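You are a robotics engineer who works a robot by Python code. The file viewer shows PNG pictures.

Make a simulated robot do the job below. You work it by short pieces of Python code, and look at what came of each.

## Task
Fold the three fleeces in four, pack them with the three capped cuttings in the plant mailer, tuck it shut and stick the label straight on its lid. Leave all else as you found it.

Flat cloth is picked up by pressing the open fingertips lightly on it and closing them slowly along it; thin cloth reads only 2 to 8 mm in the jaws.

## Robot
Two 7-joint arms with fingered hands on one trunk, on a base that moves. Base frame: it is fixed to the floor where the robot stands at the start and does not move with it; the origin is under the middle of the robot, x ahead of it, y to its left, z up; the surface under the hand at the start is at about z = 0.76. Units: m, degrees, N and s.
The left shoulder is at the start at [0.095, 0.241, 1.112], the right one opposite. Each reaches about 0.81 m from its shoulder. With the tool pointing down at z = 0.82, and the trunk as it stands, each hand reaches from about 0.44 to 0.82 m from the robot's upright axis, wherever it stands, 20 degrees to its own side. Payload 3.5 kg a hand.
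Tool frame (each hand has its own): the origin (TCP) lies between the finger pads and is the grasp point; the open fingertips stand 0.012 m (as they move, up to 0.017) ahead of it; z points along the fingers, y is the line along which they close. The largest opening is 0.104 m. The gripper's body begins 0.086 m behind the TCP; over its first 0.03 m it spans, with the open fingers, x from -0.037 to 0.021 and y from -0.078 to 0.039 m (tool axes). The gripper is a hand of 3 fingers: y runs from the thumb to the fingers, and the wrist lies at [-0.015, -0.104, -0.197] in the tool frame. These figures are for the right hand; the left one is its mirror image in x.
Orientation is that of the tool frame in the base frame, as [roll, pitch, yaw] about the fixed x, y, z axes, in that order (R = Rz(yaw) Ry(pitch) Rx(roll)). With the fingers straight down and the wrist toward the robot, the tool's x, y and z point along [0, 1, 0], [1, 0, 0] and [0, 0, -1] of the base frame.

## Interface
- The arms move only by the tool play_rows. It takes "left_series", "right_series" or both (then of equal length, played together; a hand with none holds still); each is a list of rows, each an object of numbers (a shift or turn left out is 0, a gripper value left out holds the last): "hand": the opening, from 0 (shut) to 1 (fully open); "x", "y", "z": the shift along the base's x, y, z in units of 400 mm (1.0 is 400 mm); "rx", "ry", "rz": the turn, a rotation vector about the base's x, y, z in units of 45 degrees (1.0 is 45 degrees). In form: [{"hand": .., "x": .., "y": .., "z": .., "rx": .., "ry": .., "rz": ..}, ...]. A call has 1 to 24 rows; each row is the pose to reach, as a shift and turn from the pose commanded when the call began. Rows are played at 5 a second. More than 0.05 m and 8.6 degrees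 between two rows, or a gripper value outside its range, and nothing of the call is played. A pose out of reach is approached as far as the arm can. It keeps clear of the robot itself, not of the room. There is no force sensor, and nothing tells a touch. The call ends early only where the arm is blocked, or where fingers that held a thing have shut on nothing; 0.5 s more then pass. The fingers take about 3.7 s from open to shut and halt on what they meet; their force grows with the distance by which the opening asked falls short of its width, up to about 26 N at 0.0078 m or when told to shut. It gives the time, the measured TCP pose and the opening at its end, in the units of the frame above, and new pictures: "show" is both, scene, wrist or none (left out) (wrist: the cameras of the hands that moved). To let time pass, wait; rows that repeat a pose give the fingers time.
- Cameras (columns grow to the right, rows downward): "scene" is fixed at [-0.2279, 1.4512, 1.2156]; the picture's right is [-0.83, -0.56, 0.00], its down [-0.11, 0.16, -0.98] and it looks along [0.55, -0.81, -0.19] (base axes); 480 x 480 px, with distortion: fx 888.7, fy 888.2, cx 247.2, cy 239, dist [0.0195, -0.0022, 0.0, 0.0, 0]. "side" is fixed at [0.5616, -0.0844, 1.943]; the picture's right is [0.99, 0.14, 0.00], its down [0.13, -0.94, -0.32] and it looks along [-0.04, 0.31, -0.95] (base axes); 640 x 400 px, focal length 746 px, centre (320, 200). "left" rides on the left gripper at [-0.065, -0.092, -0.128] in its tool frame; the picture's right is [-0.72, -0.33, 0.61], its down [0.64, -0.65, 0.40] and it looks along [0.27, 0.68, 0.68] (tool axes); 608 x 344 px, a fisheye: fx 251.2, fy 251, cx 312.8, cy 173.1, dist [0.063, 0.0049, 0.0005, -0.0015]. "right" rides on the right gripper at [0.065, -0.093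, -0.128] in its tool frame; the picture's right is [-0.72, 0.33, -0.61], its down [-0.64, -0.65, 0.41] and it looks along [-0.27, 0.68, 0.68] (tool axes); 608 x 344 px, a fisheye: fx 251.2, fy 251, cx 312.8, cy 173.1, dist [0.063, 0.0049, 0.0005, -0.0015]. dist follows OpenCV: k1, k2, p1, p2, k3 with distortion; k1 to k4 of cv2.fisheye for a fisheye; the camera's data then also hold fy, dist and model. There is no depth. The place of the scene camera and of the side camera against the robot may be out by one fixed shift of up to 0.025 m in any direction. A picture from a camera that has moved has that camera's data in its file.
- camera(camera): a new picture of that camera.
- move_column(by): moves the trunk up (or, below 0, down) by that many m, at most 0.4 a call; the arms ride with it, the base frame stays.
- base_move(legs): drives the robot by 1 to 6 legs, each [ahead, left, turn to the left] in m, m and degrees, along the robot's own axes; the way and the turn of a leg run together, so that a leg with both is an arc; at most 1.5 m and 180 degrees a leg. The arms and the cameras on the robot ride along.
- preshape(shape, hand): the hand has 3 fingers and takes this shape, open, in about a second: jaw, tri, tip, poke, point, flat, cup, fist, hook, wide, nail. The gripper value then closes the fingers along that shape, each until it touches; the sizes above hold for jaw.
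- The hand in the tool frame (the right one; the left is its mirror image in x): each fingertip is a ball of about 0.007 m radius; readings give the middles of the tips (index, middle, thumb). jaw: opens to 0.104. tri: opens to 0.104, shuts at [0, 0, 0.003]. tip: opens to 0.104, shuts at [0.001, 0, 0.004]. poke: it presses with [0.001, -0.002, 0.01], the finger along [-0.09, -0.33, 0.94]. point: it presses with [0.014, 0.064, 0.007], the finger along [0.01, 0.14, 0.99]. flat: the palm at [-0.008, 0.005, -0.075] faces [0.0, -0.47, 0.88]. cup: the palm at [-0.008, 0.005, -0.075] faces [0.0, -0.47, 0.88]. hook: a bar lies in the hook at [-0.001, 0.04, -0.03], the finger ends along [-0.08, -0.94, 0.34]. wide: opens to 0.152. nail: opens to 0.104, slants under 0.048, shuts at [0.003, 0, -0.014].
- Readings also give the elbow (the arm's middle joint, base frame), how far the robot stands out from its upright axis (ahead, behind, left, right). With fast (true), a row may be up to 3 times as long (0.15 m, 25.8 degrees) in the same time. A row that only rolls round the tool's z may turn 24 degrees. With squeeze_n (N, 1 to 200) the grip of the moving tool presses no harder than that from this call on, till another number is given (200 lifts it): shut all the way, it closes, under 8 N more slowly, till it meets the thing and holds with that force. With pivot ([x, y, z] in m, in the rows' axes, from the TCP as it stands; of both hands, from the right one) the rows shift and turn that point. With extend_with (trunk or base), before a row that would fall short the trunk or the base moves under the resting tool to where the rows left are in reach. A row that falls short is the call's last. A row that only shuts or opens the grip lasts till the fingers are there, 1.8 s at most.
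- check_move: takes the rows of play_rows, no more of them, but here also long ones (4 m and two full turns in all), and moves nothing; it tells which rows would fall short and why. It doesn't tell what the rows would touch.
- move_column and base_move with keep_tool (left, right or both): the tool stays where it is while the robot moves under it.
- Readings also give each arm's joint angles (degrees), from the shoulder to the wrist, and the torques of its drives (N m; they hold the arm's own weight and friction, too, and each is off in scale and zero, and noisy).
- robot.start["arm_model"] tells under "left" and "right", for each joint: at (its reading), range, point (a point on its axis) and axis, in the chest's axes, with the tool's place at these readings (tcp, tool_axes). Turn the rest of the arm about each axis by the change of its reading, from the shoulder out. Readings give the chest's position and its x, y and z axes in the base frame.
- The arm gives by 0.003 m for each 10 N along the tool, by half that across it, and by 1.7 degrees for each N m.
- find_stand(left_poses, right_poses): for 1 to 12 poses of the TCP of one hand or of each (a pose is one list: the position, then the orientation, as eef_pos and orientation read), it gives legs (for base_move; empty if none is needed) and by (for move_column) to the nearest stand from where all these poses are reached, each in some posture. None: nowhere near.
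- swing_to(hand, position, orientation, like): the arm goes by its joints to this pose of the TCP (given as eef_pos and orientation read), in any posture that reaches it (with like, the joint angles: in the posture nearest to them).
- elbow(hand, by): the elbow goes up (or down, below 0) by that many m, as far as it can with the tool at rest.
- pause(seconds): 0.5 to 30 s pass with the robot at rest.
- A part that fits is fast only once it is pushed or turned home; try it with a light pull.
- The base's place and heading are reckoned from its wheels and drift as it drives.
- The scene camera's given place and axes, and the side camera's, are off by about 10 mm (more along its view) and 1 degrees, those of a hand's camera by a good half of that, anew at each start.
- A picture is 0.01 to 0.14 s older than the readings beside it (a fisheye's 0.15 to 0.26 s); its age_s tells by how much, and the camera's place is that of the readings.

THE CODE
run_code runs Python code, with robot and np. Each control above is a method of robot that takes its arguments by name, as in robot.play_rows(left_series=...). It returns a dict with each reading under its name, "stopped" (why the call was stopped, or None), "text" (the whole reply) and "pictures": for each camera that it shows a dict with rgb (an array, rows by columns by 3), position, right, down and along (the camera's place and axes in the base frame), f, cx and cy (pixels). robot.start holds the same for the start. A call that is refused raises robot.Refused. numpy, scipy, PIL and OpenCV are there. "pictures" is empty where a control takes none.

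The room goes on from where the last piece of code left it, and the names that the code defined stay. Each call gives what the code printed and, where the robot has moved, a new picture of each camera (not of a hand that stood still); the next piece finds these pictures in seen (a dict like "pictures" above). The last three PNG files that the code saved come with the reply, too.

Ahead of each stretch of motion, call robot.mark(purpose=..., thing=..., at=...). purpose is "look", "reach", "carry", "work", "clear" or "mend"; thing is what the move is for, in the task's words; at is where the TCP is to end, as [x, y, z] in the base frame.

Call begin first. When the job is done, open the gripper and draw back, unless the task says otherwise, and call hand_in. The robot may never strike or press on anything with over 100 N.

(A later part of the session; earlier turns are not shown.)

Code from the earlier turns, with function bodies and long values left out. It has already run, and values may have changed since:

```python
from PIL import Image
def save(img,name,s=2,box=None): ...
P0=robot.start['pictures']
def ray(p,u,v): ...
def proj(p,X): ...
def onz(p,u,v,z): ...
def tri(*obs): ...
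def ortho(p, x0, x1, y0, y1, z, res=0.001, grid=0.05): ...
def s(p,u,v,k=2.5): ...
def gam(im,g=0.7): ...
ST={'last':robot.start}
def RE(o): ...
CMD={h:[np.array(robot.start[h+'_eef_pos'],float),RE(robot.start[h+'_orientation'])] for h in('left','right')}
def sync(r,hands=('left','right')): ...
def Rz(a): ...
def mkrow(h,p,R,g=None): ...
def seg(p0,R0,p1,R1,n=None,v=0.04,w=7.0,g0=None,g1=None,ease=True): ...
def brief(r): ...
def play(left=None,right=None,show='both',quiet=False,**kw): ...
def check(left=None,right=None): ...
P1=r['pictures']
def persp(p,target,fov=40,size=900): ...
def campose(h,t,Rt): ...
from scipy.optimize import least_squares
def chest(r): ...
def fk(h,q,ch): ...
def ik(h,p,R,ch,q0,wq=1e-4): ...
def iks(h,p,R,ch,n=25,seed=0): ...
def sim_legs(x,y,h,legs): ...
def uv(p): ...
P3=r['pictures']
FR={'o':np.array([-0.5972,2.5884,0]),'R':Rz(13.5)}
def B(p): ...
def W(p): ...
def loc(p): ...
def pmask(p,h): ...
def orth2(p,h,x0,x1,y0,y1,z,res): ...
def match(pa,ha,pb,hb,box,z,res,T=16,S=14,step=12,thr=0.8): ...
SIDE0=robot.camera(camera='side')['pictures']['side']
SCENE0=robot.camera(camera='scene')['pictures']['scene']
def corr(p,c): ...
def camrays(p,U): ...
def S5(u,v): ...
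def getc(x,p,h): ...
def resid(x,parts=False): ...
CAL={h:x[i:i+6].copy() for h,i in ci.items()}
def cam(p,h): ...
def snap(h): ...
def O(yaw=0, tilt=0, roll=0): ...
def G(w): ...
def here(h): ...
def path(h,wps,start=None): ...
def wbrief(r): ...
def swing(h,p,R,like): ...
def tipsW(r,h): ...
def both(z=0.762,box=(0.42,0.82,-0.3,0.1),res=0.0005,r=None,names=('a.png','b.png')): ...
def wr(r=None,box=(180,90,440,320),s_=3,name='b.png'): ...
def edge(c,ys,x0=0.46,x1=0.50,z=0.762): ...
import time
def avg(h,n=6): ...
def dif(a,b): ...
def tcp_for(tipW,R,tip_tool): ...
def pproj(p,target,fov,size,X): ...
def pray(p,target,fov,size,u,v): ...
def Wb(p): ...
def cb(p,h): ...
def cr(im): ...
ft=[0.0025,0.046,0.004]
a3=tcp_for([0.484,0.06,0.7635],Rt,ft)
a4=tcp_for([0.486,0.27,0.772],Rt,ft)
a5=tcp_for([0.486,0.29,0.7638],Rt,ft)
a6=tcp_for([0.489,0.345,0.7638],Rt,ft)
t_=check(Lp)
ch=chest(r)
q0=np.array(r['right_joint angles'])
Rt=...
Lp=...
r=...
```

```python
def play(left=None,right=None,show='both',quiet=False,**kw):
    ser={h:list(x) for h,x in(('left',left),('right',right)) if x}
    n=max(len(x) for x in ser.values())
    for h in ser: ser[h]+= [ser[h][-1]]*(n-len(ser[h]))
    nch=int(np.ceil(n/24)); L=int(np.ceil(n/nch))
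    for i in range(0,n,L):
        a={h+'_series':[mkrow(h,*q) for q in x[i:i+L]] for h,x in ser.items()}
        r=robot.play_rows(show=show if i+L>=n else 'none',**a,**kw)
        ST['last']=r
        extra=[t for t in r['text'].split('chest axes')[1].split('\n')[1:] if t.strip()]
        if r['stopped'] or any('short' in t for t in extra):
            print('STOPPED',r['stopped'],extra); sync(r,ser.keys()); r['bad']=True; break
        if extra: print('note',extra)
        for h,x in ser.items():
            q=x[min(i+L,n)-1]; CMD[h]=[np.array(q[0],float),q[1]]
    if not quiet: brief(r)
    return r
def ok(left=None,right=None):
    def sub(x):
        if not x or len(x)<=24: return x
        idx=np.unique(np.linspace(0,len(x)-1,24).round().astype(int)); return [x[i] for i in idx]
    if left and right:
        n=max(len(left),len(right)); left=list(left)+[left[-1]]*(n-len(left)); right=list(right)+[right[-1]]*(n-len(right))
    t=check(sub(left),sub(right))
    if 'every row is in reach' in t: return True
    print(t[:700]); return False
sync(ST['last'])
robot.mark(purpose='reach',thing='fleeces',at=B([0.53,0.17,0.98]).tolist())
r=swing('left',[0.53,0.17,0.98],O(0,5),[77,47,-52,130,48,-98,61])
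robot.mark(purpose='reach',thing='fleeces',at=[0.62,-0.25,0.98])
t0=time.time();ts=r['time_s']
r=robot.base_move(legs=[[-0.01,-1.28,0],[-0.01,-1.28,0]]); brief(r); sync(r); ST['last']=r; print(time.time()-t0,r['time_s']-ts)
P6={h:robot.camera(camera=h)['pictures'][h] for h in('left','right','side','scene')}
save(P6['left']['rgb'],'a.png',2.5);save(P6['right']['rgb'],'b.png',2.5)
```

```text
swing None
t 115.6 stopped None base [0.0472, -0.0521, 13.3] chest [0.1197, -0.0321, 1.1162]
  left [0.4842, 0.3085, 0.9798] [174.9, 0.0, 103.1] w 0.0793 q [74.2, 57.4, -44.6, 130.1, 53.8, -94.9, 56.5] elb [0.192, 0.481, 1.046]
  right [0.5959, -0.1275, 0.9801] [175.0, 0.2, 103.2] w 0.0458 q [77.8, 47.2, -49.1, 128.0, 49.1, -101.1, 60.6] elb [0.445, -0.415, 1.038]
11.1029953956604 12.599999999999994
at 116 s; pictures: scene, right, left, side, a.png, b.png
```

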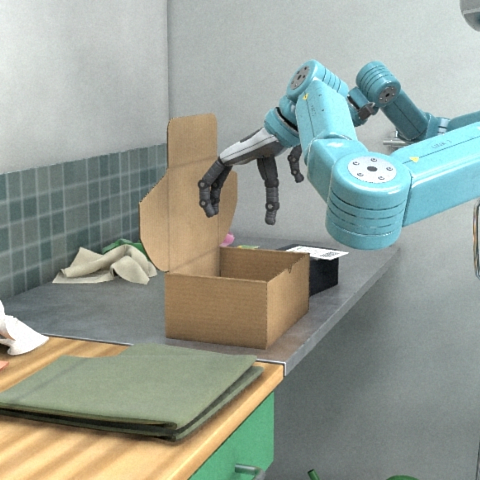

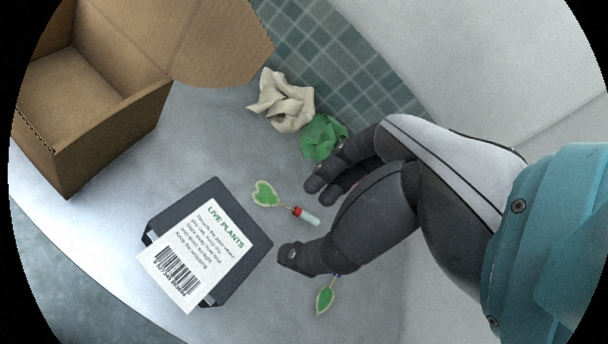

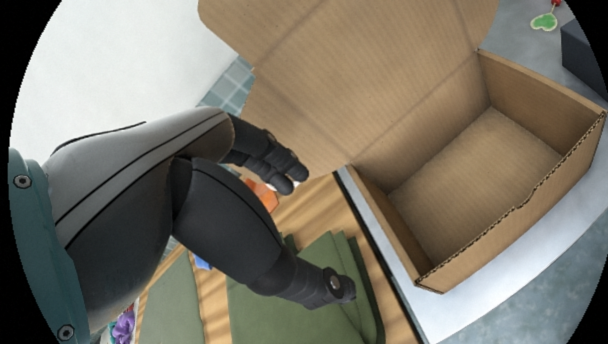

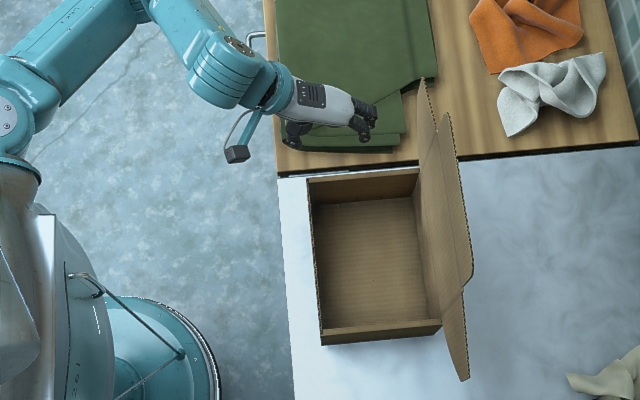

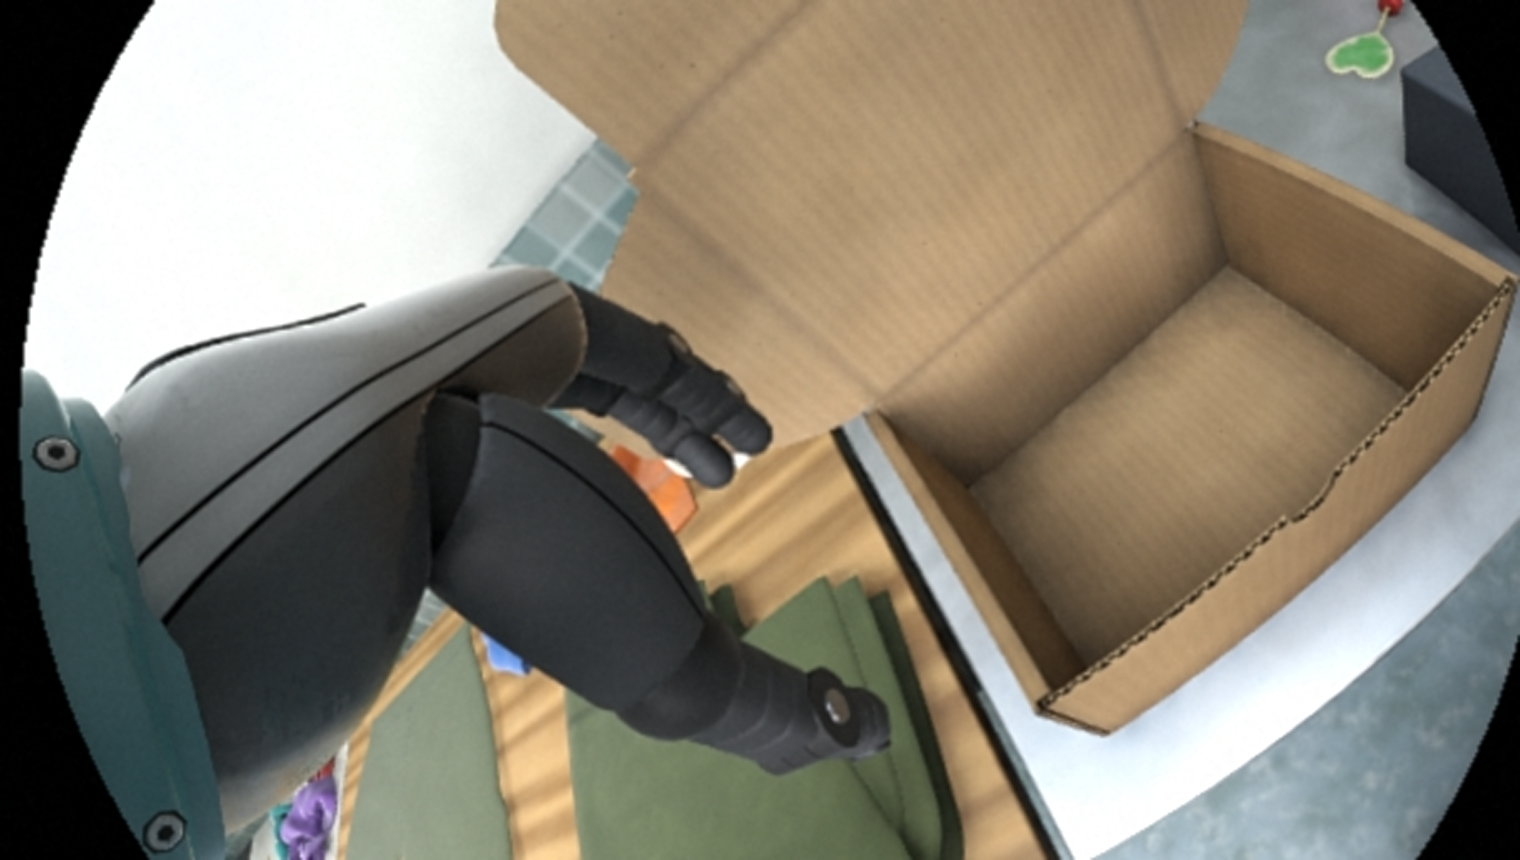

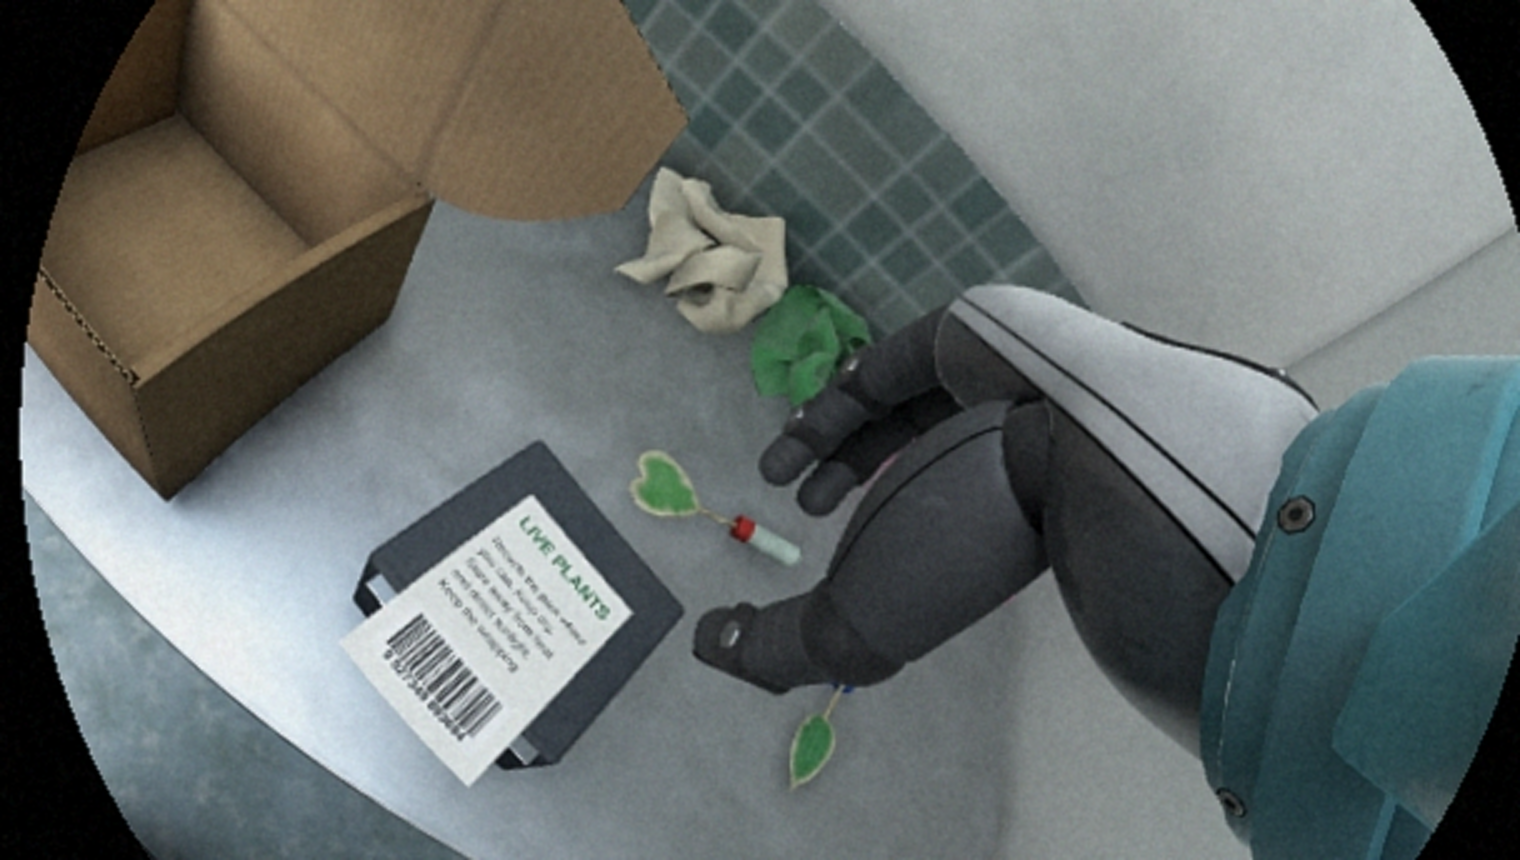

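```python
TH=13.2
def U(p): return Rz(-TH).apply(p)
KN={'FLb':U([0.4644,0.3006,0.7636]),'FLt':U([0.4659,0.3001,0.8716]),'FRb':U([0.5183,0.0697,0.7627]),'FRt':U([0.5184,0.0702,0.871]),
    'L1':U([0.5361,-0.045,0.8349]),'L2':U([0.5361,-0.1209,0.8354]),'L3':U([0.6495,-0.0454,0.8364]),'L4':U([0.649,-0.1197,0.8372]),'BLt':U([0.6346,0.34,0.8693])}
def relocal(obs,init=None):
    def f(x):
        FR['o']=np.array([x[0],x[1],0]);FR['R']=Rz(x[2])
        return np.concatenate([proj(cam(p,h),KN[k])-S5(*u) for p,h,k,u in obs])
    s_=least_squares(f,init if init is not None else [0,0,TH],loss='soft_l1'); print(s_.x,f(s_.x).round(1)); return s_.x
R6,L6=P6['right'],P6['left']
relocal([(R6,'right','FRb',(168,503)),(R6,'right','FRt',(134,386)),(R6,'right','L1',(339,641)),(R6,'right','L2',(468,786)),(R6,'right','L3',(533,494)),(R6,'right','L4',(634,612)),
 (L6,'left','FLb',(1106,736)),(L6,'left','FLt',(1037,714)),(L6,'left','BLt',(862,412))])
r=ST['last'];print('base',W(r['robot x, y, heading'][:2]+[0]),W(r['left_eef_pos']),W(r['right_eef_pos']))
def cam0(p,h):
    q=corr(p,CAL[h]); 
    for k in('position','right','down','along'): q[k]=U(q[k])
    return q
r1,r3,r6=cam0(P1['right'],'right'),cam0(P3['right'],'right'),cam(R6,'right')
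print('beige tip',tri(s(r1,368,97),s(r3,555,75),s(r6,614,268)))
print('red cap',tri(s(r1,564,267),s(r3,693,266),s(r6,742,529)),'end',tri(s(r1,614,275),s(r3,739,290),s(r6,793,557)))
print('blue cap',tri(s(r1,696,358),s(r3,799,384)),'end',tri(s(r1,701,319),s(r3,813,355)),'leaf tip',tri(s(r1,682,458),s(r3,763,472),s(r6,792,790)))
print('yel cap',tri(s(r1,710,262),s(r3,832,311)),'end',tri(s(r1,666,246),s(r3,797,282)))
print('corner back right',tri(s(r1,820,181),s(r3,952,276)))
Image.fromarray(ortho(r1,0.45,1.15,-0.8,0.1,0.765,res=0.0007)).save('a.png')
Image.fromarray(ortho(r6,0.45,1.15,-0.8,0.1,0.765,res=0.0007)).save('b.png')
sc0=cam0(SCENE0,'scene')
o,d=ray(sc0,398,135);print('rail flange',o+d*(-0.70-o[1])/d[1]); o,d=ray(sc0,385,143);print('rail',o+d*(-0.64-o[1])/d[1])
```

```text
[-0.0181 -0.0127 12.7703] [-0.9 -0.9 -0.  -0.1 -0.4 -0.  -0.2 -0.4 -0.9  0.1 -1.8 -0.8  1.8 -1.
  1.9 -3.6  2.2  0.4]
base [ 0.0549 -0.0528  0.    ] [0.5608 0.2023 0.9798] [ 0.5734 -0.2476  0.9801]
beige tip (array([ 0.8899, -0.1264,  0.7601]), [0.0003, 0.0, 0.0003])
red cap (array([ 0.7496, -0.3305,  0.7724]), [0.001, 0.0004, 0.0007]) end (array([ 0.7587, -0.3781,  0.7729]), [0.0018, 0.001, 0.0018])
blue cap (array([ 0.6867, -0.451 ,  0.784 ]), [0.0005, 0.0005]) end (array([ 0.7408, -0.4668,  0.7734]), [0.0009, 0.0009]) leaf tip (array([ 0.596 , -0.4409,  0.7716]), [0.0019, 0.001, 0.0012])
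yel cap (array([ 0.825 , -0.4863,  0.7665]), [0.0003, 0.0003]) end (array([ 0.8165, -0.4315,  0.7745]), [0.0019, 0.0019])
corner back right (array([ 1.0315, -0.6604,  0.7896]), [0.0004, 0.0004])
rail flange [ 0.4904 -0.7     1.0355]
rail [ 0.5093 -0.64    1.0203]
at 116 s; pictures: a.png, b.png
```

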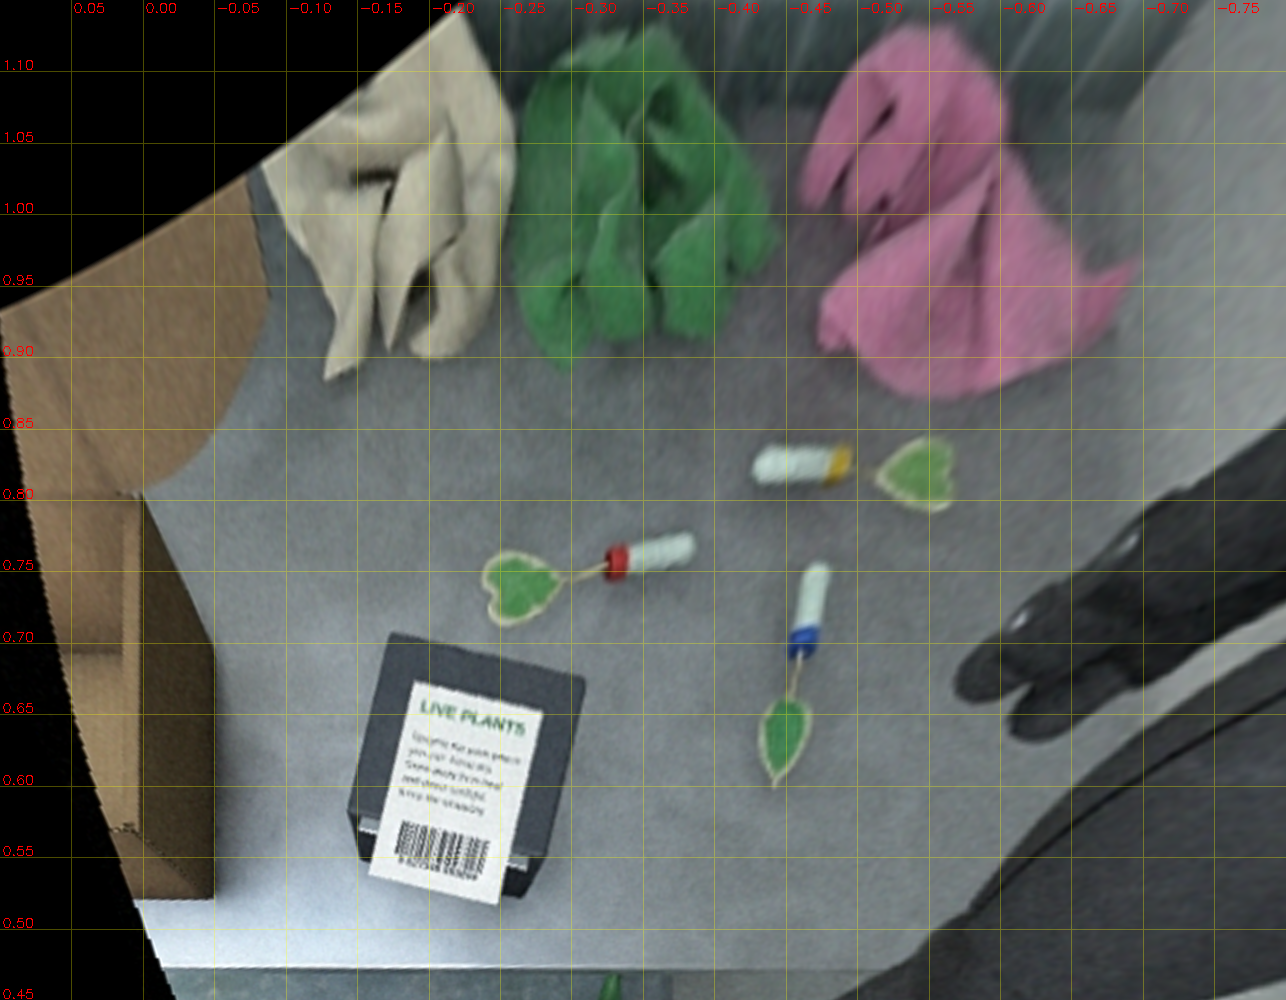

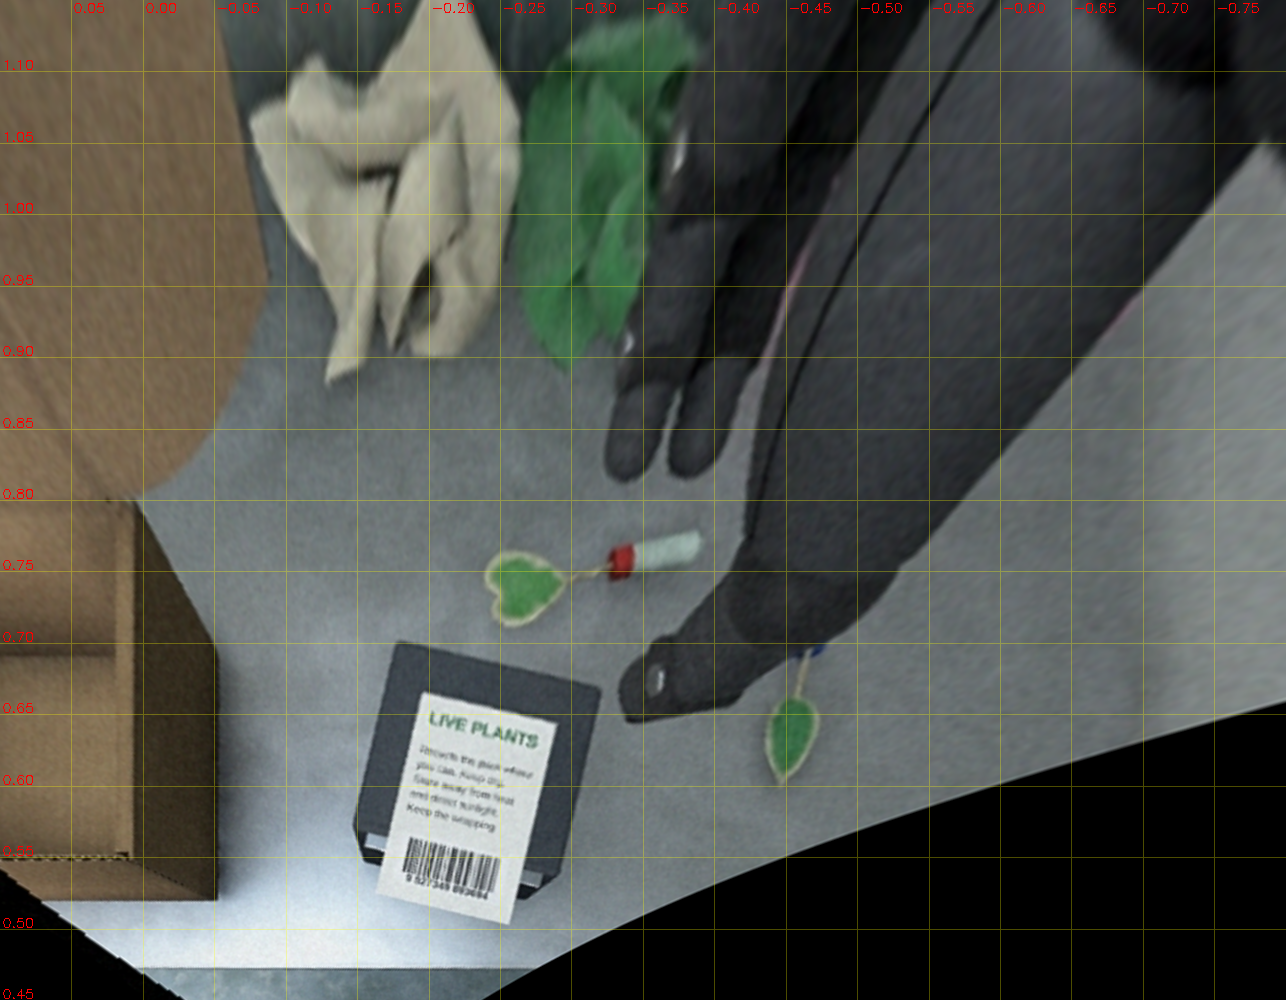

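```python
sd0=cam0(SIDE0,'side'); l6=cam(L6,'left'); l3=cam0(P3['left'],'left'); l0=cam0(P0['left'],'left'); r0=cam0(P0['right'],'right')
print('R flap outer corner',tri(s(r6,689,122),s(r0,949,170),s(sc0,594,435)))
print('R flap lower corner',tri(s(r6,622,207),s(r0,880,222)))
print('L flap outer corner',tri(s(l0,507,178),s(sc0,347,507)))
print('lid top L',tri(s(l6,636,172),s(sc0,421,424),s(sd0,1092,328)))
print('lid top R',tri(s(l3,706,10),s(sc0,546,400),s(sd0,1156,722)))
print('tuck top L',tri(s(sc0,424,300),s(sd0,1116,282)),'tuck top R',tri(s(sc0,538,285),s(sd0,1184,680)))
print('hinge R',tri(s(r6,433,197),s(l6,1195,122),s(r0,688,214),s(l3,913,214)),'hinge L',KN['BLt'])
print('floor BR',tri(s(l6,1228,266),s(l3,979,326)),'floor BL',tri(s(l6,968,487),s(r6,180,113),s(l3,783,567),s(r0,342,146)))
print('inner FR top',tri(s(l6,1497,283),s(r6,128,372)), 'notch',tri(s(l6,1325,500),s(l3,1012,562),s(r0,333,313)))
print(KN)
```

```text
R flap outer corner (array([ 0.6944, -0.1366,  0.9966]), [0.0012, 0.0017, 0.0026])
R flap lower corner (array([ 0.6992, -0.1361,  0.9434]), [0.0009, 0.0009])
L flap outer corner (array([0.6962, 0.2739, 0.997 ]), [0.0006, 0.0006])
lid top L (array([0.6962, 0.1725, 1.0378]), [0.0012, 0.0019, 0.0011])
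lid top R (array([ 0.6963, -0.038 ,  1.0337]), [0.0022, 0.0038, 0.0021])
tuck top L (array([0.6968, 0.1626, 1.1144]), [0.0001, 0.0001]) tuck top R (array([ 0.6983, -0.0348,  1.1137]), [0.0005, 0.0005])
hinge R (array([ 0.6961, -0.0491,  0.8689]), [0.0003, 0.0004, 0.0013, 0.0015]) hinge L [0.6955 0.1861 0.8693]
floor BR (array([ 0.6883, -0.038 ,  0.7662]), [0.0005, 0.0005]) floor BL (array([0.6957, 0.1804, 0.7578]), [0.0022, 0.0004, 0.003, 0.0019])
inner FR top (array([ 0.5245, -0.043 ,  0.8699]), [0.0016, 0.0016]) notch (array([0.5159, 0.0682, 0.8692]), [0.0025, 0.0012, 0.0015])
{'FLb': array([0.5208, 0.1866, 0.7636]), 'FLt': array([0.5221, 0.1858, 0.8716]), 'FRb': array([ 0.5205, -0.0505,  0.7627]), 'FRt': array([ 0.5207, -0.05  ,  0.871 ]), 'L1': array([ 0.5117, -0.1662,  0.8349]), 'L2': array([ 0.4943, -0.2401,  0.8354]), 'L3': array([ 0.622 , -0.1925,  0.8364]), 'L4': array([ 0.6045, -0.2647,  0.8372]), 'BLt': array([0.6955, 0.1861, 0.8693])}
at 116 s; pictures: none, as the robot has not moved
```

```python
Lp=path('left',[dict(p=[0.55,0.40,0.90],R=O(10,0),n=7)])
Rp=path('right',[dict(p=[0.60,-0.29,0.95],R=O(0,10),n=7,g0=G(0.046),g1=G(0.06))])
if ok(Lp,Rp):
    robot.mark(purpose='reach',thing='fleeces (crumpled green cloth)',at=B([0.93,-0.31,0.83]).tolist())
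    r=play(Lp,Rp,quiet=True,show='none')
    r=robot.base_move(legs=[[0.08,0,0]]); sync(r); ST['last']=r; print(r['stopped'],W(r['robot x, y, heading'][:2]+[0]))
    Rp=path('right',[dict(p=[0.92,-0.305,0.845],R=O(0,25),n=9)])
    if ok(None,Rp):
        r=play(None,Rp); wbrief(r)
        c7=snap('right'); save(gam(c7['rgb']),'a.png',2.5)
```

```text
None [ 0.1358 -0.0524  0.    ]
t 121.0 stopped None base [0.1264, -0.0337, 13.1] chest [0.1999, -0.0146, 1.1163]
  left [0.5101, 0.5166, 0.9002] [180.0, -0.3, 112.5] w 0.0793 q [52.3, 87.9, -41.9, 114.9, 63.7, -60.1, 42.3] elb [0.13, 0.525, 1.103]
  right [0.9465, -0.1067, 0.845] [155.0, 0.2, 102.9] w 0.0592 q [70.9, 28.9, -54.8, 62.3, 21.5, -38.5, 41.5] elb [0.54, -0.311, 0.983]
  left W [0.6321 0.3995 0.9002] err [ 0.     -0.0001  0.0005] w 0.0793 tips [[-0.0059, 0.0463, 0.0041], [0.0112, 0.0458, 0.004], [-0.0001, -0.0473, 0.0032]] tq [7.05, 7.76, 6.07, 0.23, -0.25, 0.51, 0.02] elb [0.26 0.49 1.1 ]
  right W [ 0.9199 -0.3049  0.845 ] err [-0.0001  0.0001  0.    ] w 0.0592 tips [[0.0062, 0.0369, 0.004], [-0.011, 0.0369, 0.0041], [0.0, -0.0374, 0.003]] tq [14.1, 1.62, 5.1, 3.84, -0.2, 0.66, 0.1] elb [ 0.48 -0.41  0.98]
at 121 s; pictures: scene, right, left, side, a.png
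```

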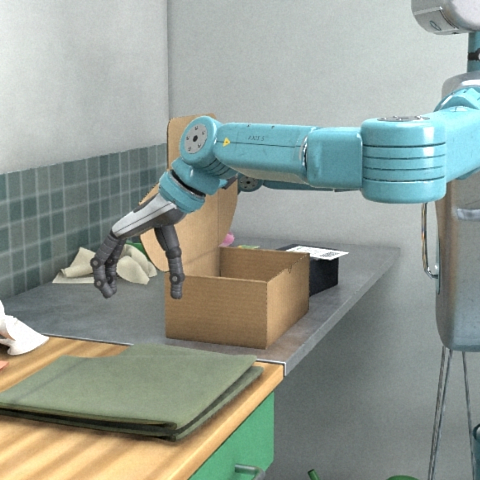

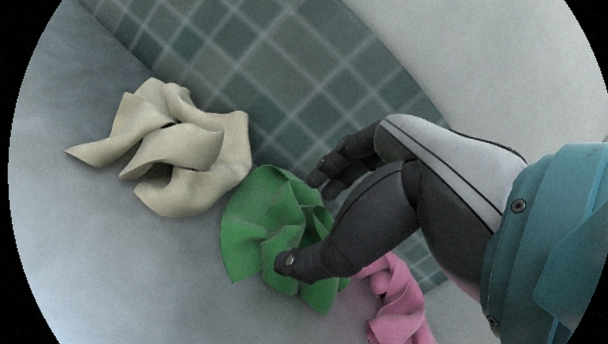

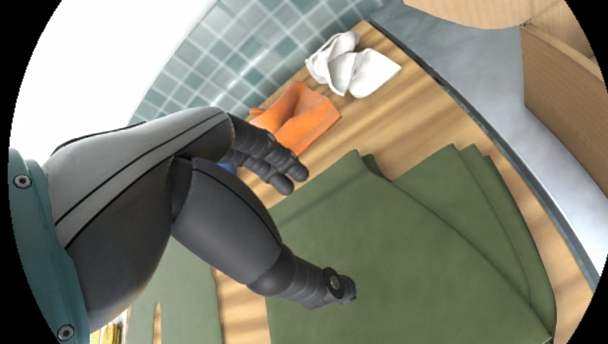

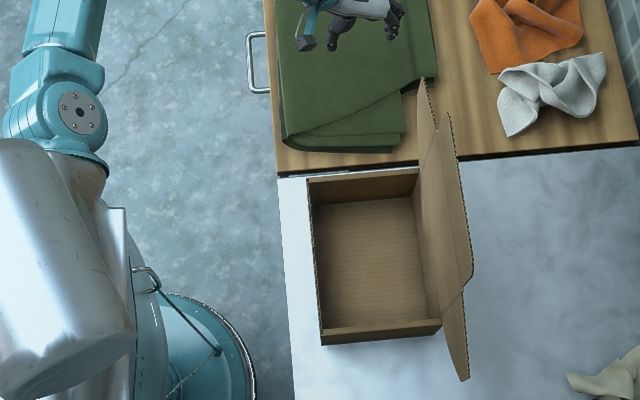

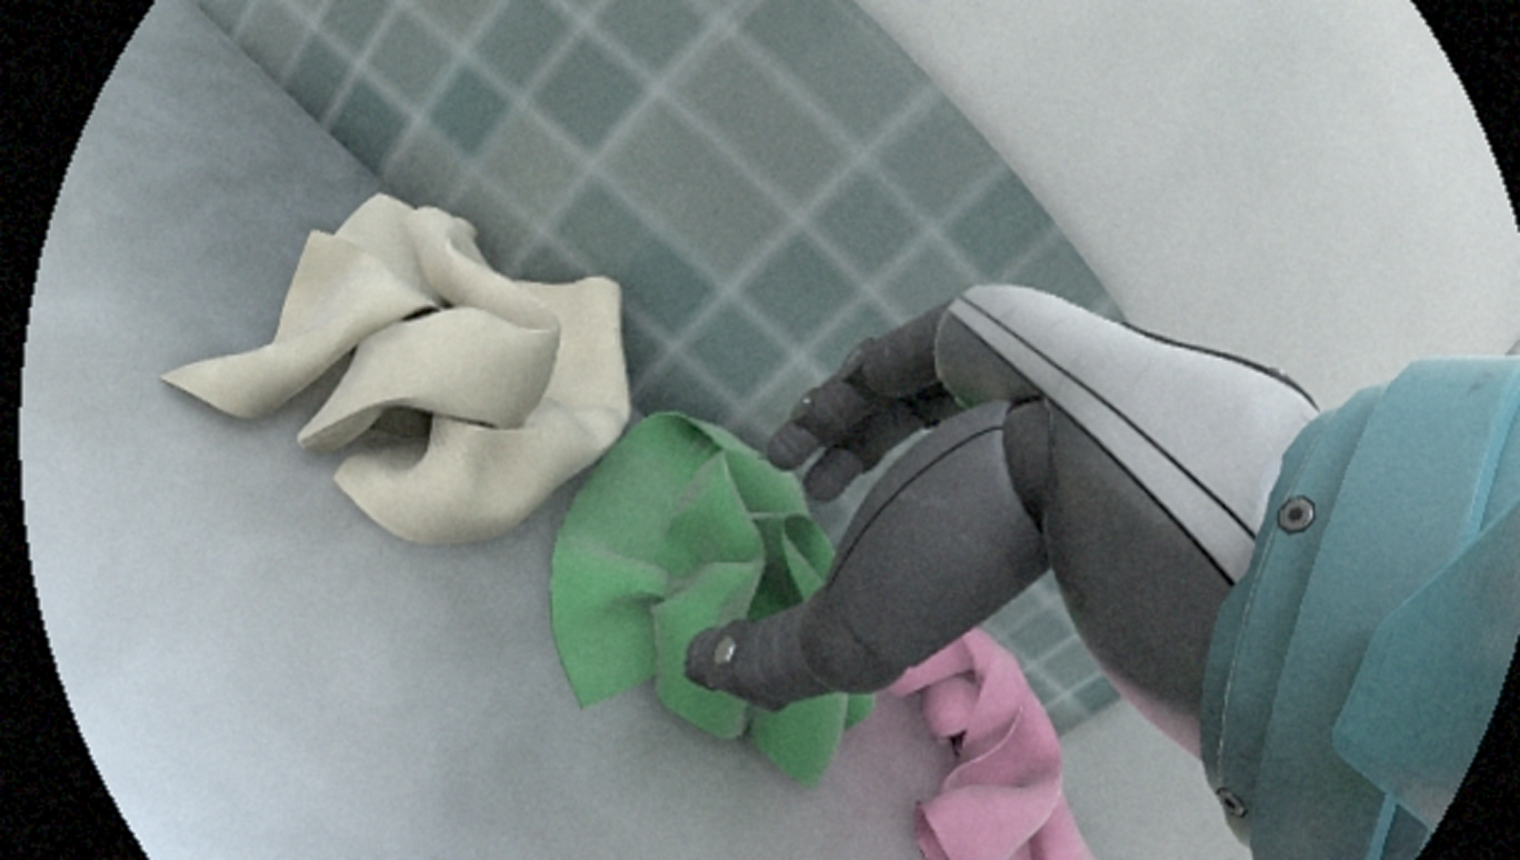

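```python
robot.mark(purpose='reach',thing='fleeces (crumpled green cloth)',at=B([0.935,-0.305,0.78]).tolist())
def err(r,h): return FR['R'].inv().apply(np.array(r[h+'_eef_pos'])-CMD[h][0])
for z,n in[(0.812,4),(0.800,2),(0.790,2),(0.781,2)]:
    Rp=path('right',[dict(p=[0.935,-0.305,z],R=O(0,10),n=n)])
    if not ok(None,Rp): break
    r=play(None,Rp,quiet=True,show='none'); print(z,err(r,'right'),r['right_fingertips'])
    if err(r,'right')[2]>0.002 or r.get('bad'): break
c8=snap('right'); save(gam(c8['rgb']),'a.png',2.5)
```

```text
0.812 [-0.0005  0.0001  0.0006] [[0.0062, 0.0369, 0.004], [-0.011, 0.0369, 0.0041], [0.0, -0.0374, 0.003]]
0.8 [-0.0006  0.0008 -0.0002] [[0.0062, 0.0369, 0.004], [-0.011, 0.0369, 0.0041], [0.0, -0.0374, 0.003]]
0.79 [-0.0008  0.0002  0.0004] [[0.0062, 0.0369, 0.004], [-0.011, 0.0369, 0.0041], [0.0, -0.0374, 0.003]]
right hand would fall short: row 2 (row 2: the arm is stretched; short by 0.005 m and 0.0 degrees; the last pose is in reach with the trunk moved by -0.1 m; with extend_with the robot looks for a place from which the rows are in reach)
right fingertips at the last pose, as now bent (base frame): [[0.996, -0.089, 0.784], [0.999, -0.106, 0.784], [0.925, -0.112, 0.772]]
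at 124 s; pictures: scene, right, side, a.png
```

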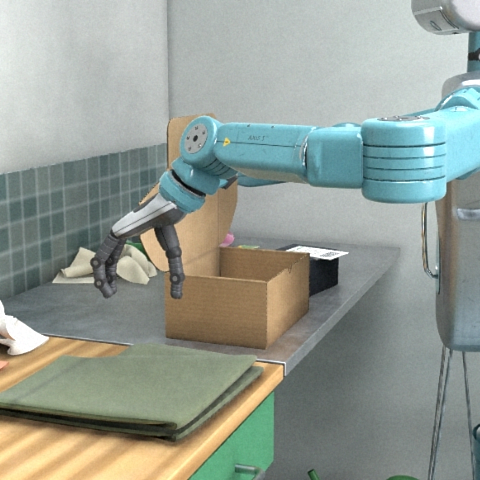

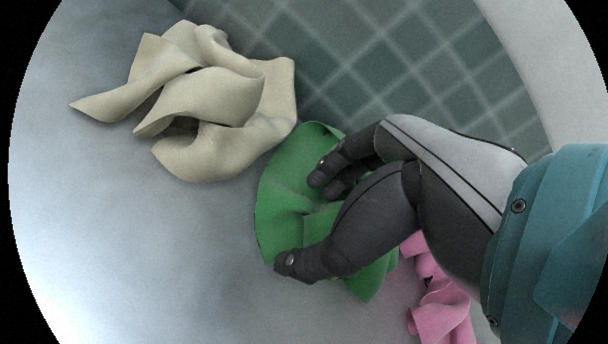

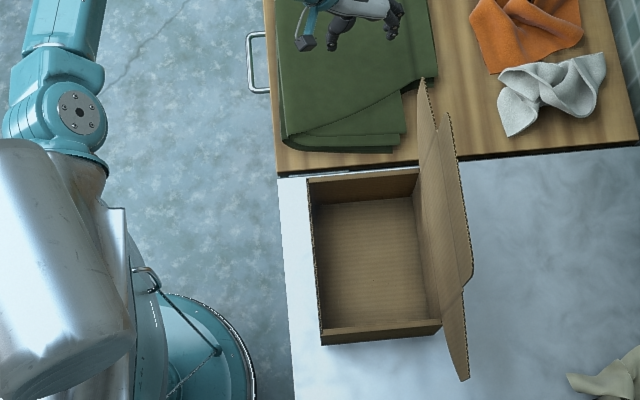

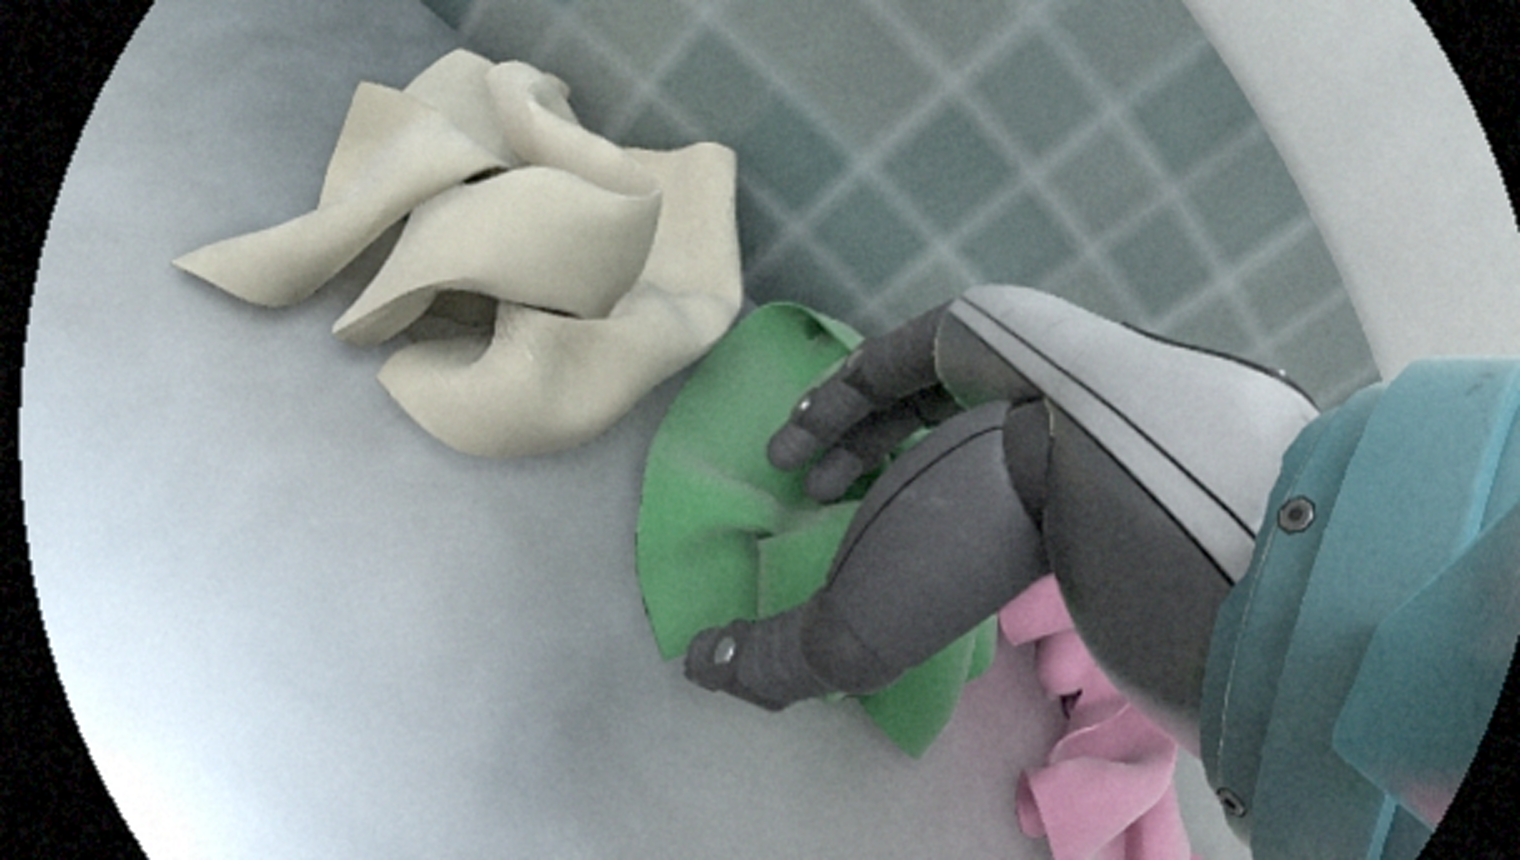

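```python
robot.mark(purpose='reach',thing='fleeces (crumpled green cloth)',at=B([0.925,-0.308,0.778]).tolist())
Rp=path('right',[dict(p=[0.925,-0.308,0.7785],R=O(0,10),n=3)])
if ok(None,Rp):
    r=play(None,Rp,quiet=True,show='none'); print(err(r,'right'),r['right_fingertips'])
    if err(r,'right')[2]<0.003:
        r=play(None,path('right',[dict(p=[0.925,-0.308,0.776],n=2,g1=G(0.012))]),quiet=True,show='none',squeeze_n=8); print(err(r,'right'),r['right_fingertips'],r['right_width'])
c8=snap('right'); save(gam(c8['rgb']),'a.png',4,(200,100,460,330))
```

```text
[-0.      0.0001  0.0005] [[0.0062, 0.0369, 0.004], [-0.011, 0.0369, 0.0041], [-0.0001, -0.0369, 0.0033]]
[-0.0003 -0.0003  0.0007] [[0.0058, 0.0154, 0.0056], [-0.0103, 0.0137, 0.0048], [-0.0007, -0.0178, 0.0025]] 0.0167
at 127 s; pictures: scene, right, side, a.png
```

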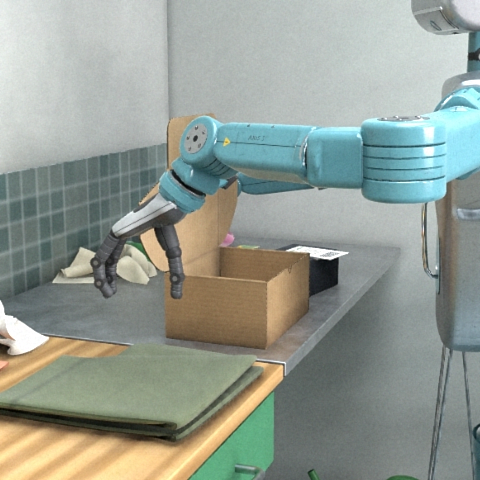

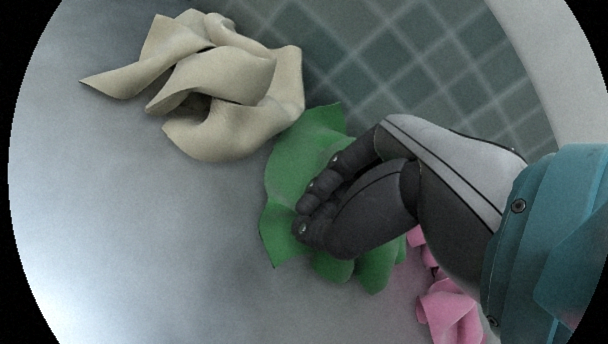

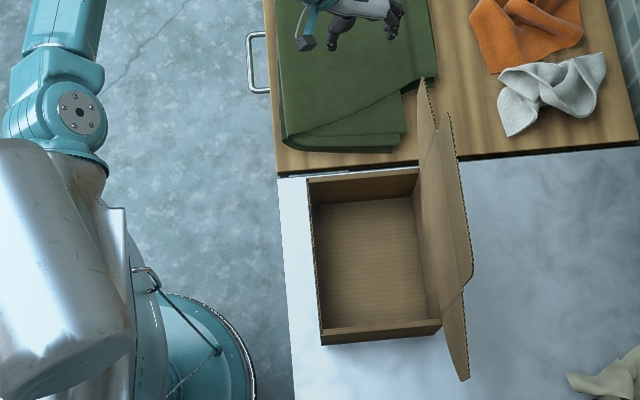

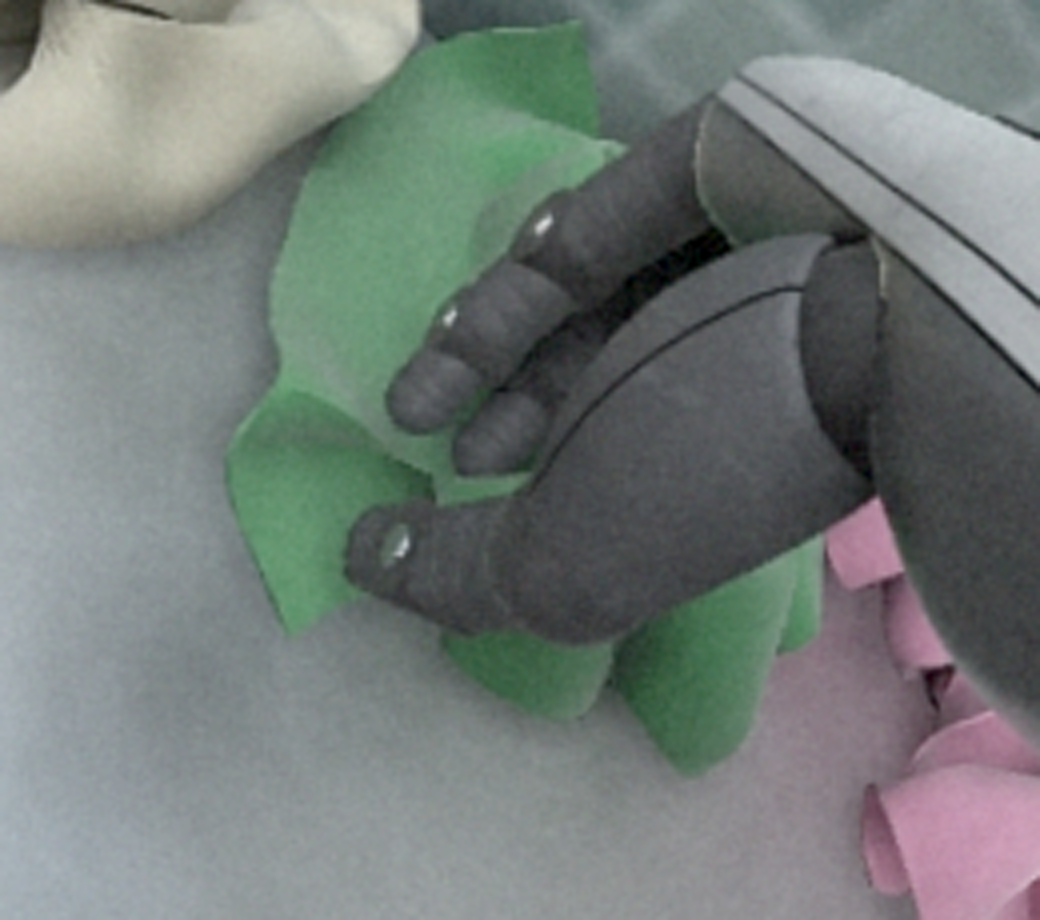

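```python
cl=snap('left'); sd=cam0(robot.camera(camera='side')['pictures']['side'],'side')
tg=[0.92,0.42,0.78]
Image.fromarray(np.concatenate([gam(persp(cl,tg,50,800),1.0),persp(sd,tg,14,800)],1)).save('a.png')
Image.fromarray(ortho(sd,0.75,1.1,0.2,0.65,0.785,res=0.0005)).save('b.png')
```

```text
at 127 s; pictures: a.png, b.png
```

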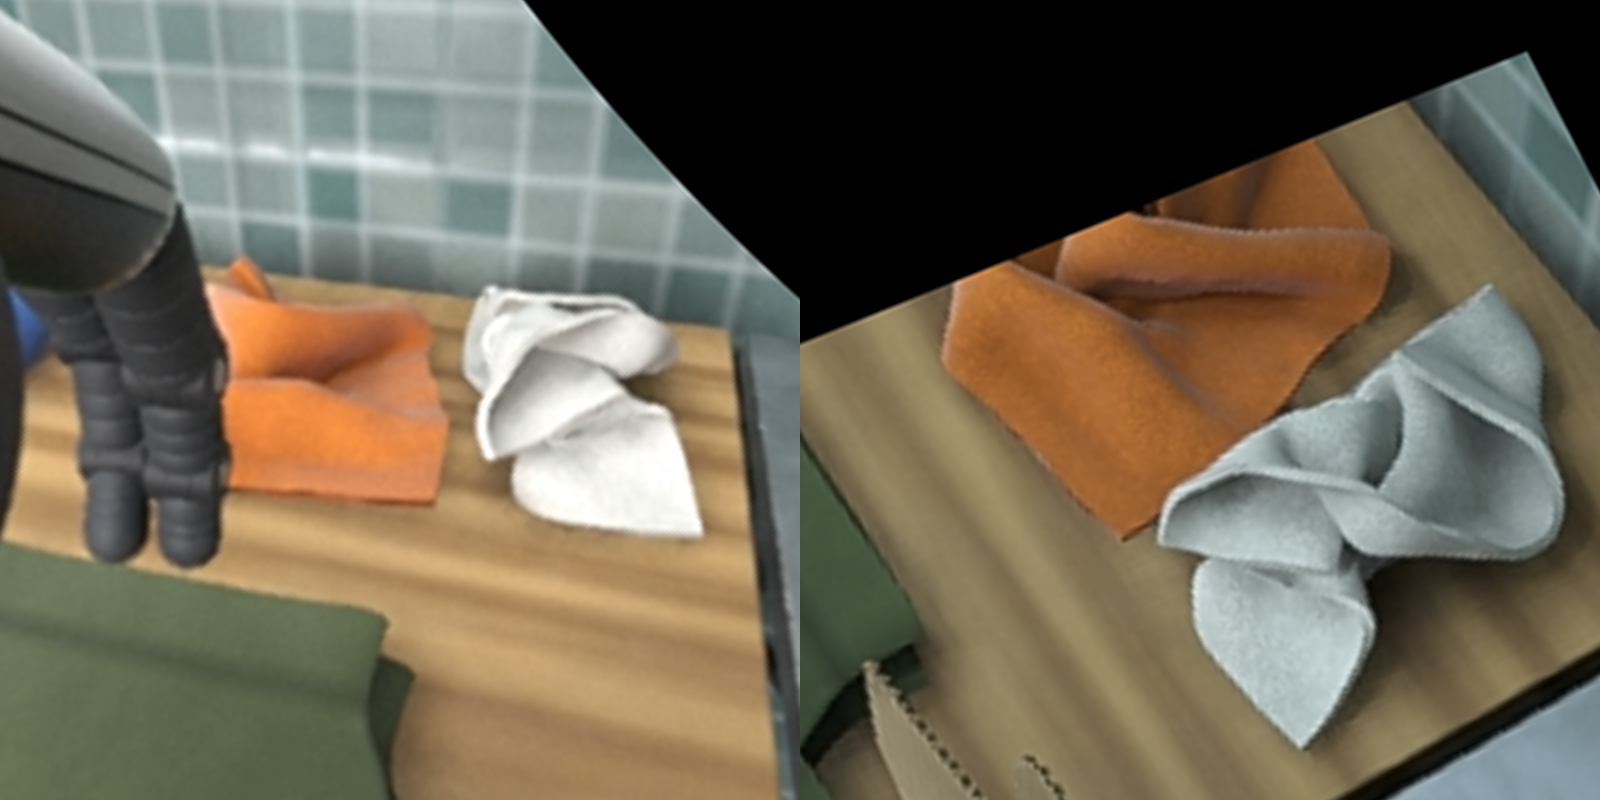

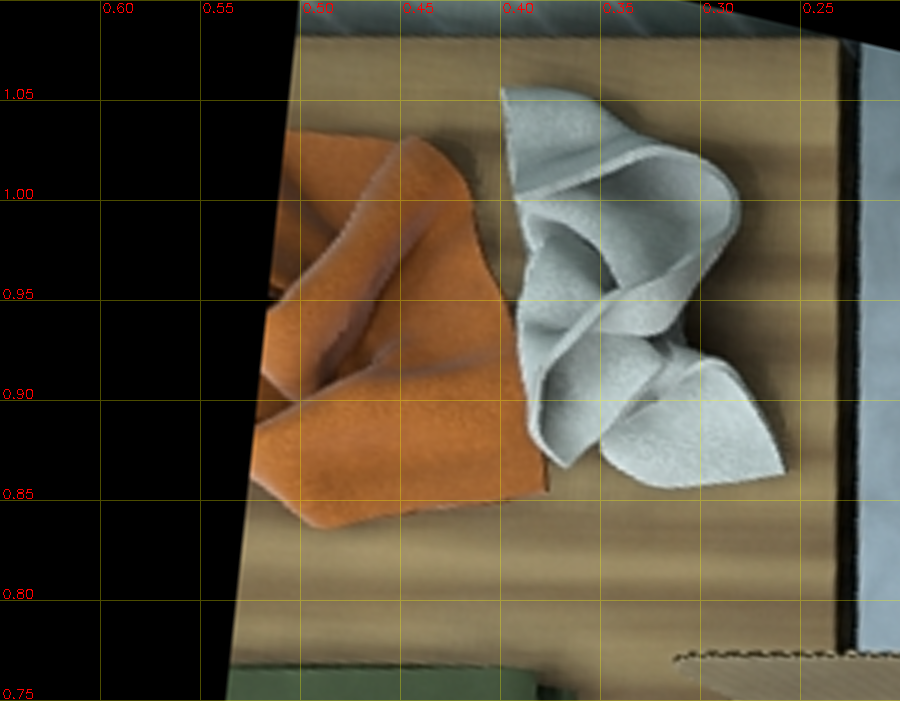

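```python
Xc,e_=tri(pray(cl,tg,50,800,490,457),pray(sd,tg,14,800,362,543));print(Xc,e_)
Xr,e_=tri(pray(cl,tg,50,800,484,405),pray(sd,tg,14,800,378,493));print(Xr,e_)
Rt=O(-10,30); ftip=[0.0025,0.02,0.004]
p1=tcp_for([Xr[0]-0.012,Xr[1]+0.012,Xr[2]+0.03],Rt,ftip); p2=tcp_for([Xr[0]-0.006,Xr[1]+0.0,Xr[2]-0.004],Rt,ftip)
print(p1,p2)
Lp=path('left',[dict(p=[0.76,0.42,0.88],R=O(0,15),n=5,g0=G(0.079),g1=G(0.05),ease=False),dict(p=p1,R=Rt,n=5,g0=G(0.05),g1=G(0.026)),dict(p=p2,n=4)])
if ok(Lp):
    robot.mark(purpose='look',thing='fleeces (crumpled white cloth)',at=B(p2).tolist())
    r=play(Lp,quiet=True); print(err(r,'left'),r['left_fingertips'])
    cl2=snap('left'); sd2=cam0(robot.camera(camera='side')['pictures']['side'],'side')
    Image.fromarray(np.concatenate([gam(persp(cl2,Xr,60,800),1.0),persp(sd2,tg,14,800)],1)).save('a.png')
```

```text
[0.8652 0.3626 0.7926] [0.0001, 0.0001]
[0.877  0.3688 0.8123] [0.0003, 0.0003]
[0.8456 0.3817 0.8358] [0.8516 0.3697 0.8018]
[0.0002 0.     0.0005] [[-0.0061, 0.0196, 0.0039], [0.0107, 0.0196, 0.0033], [0.0006, -0.0208, 0.0029]]
at 130 s; pictures: scene, left, side, a.png
```

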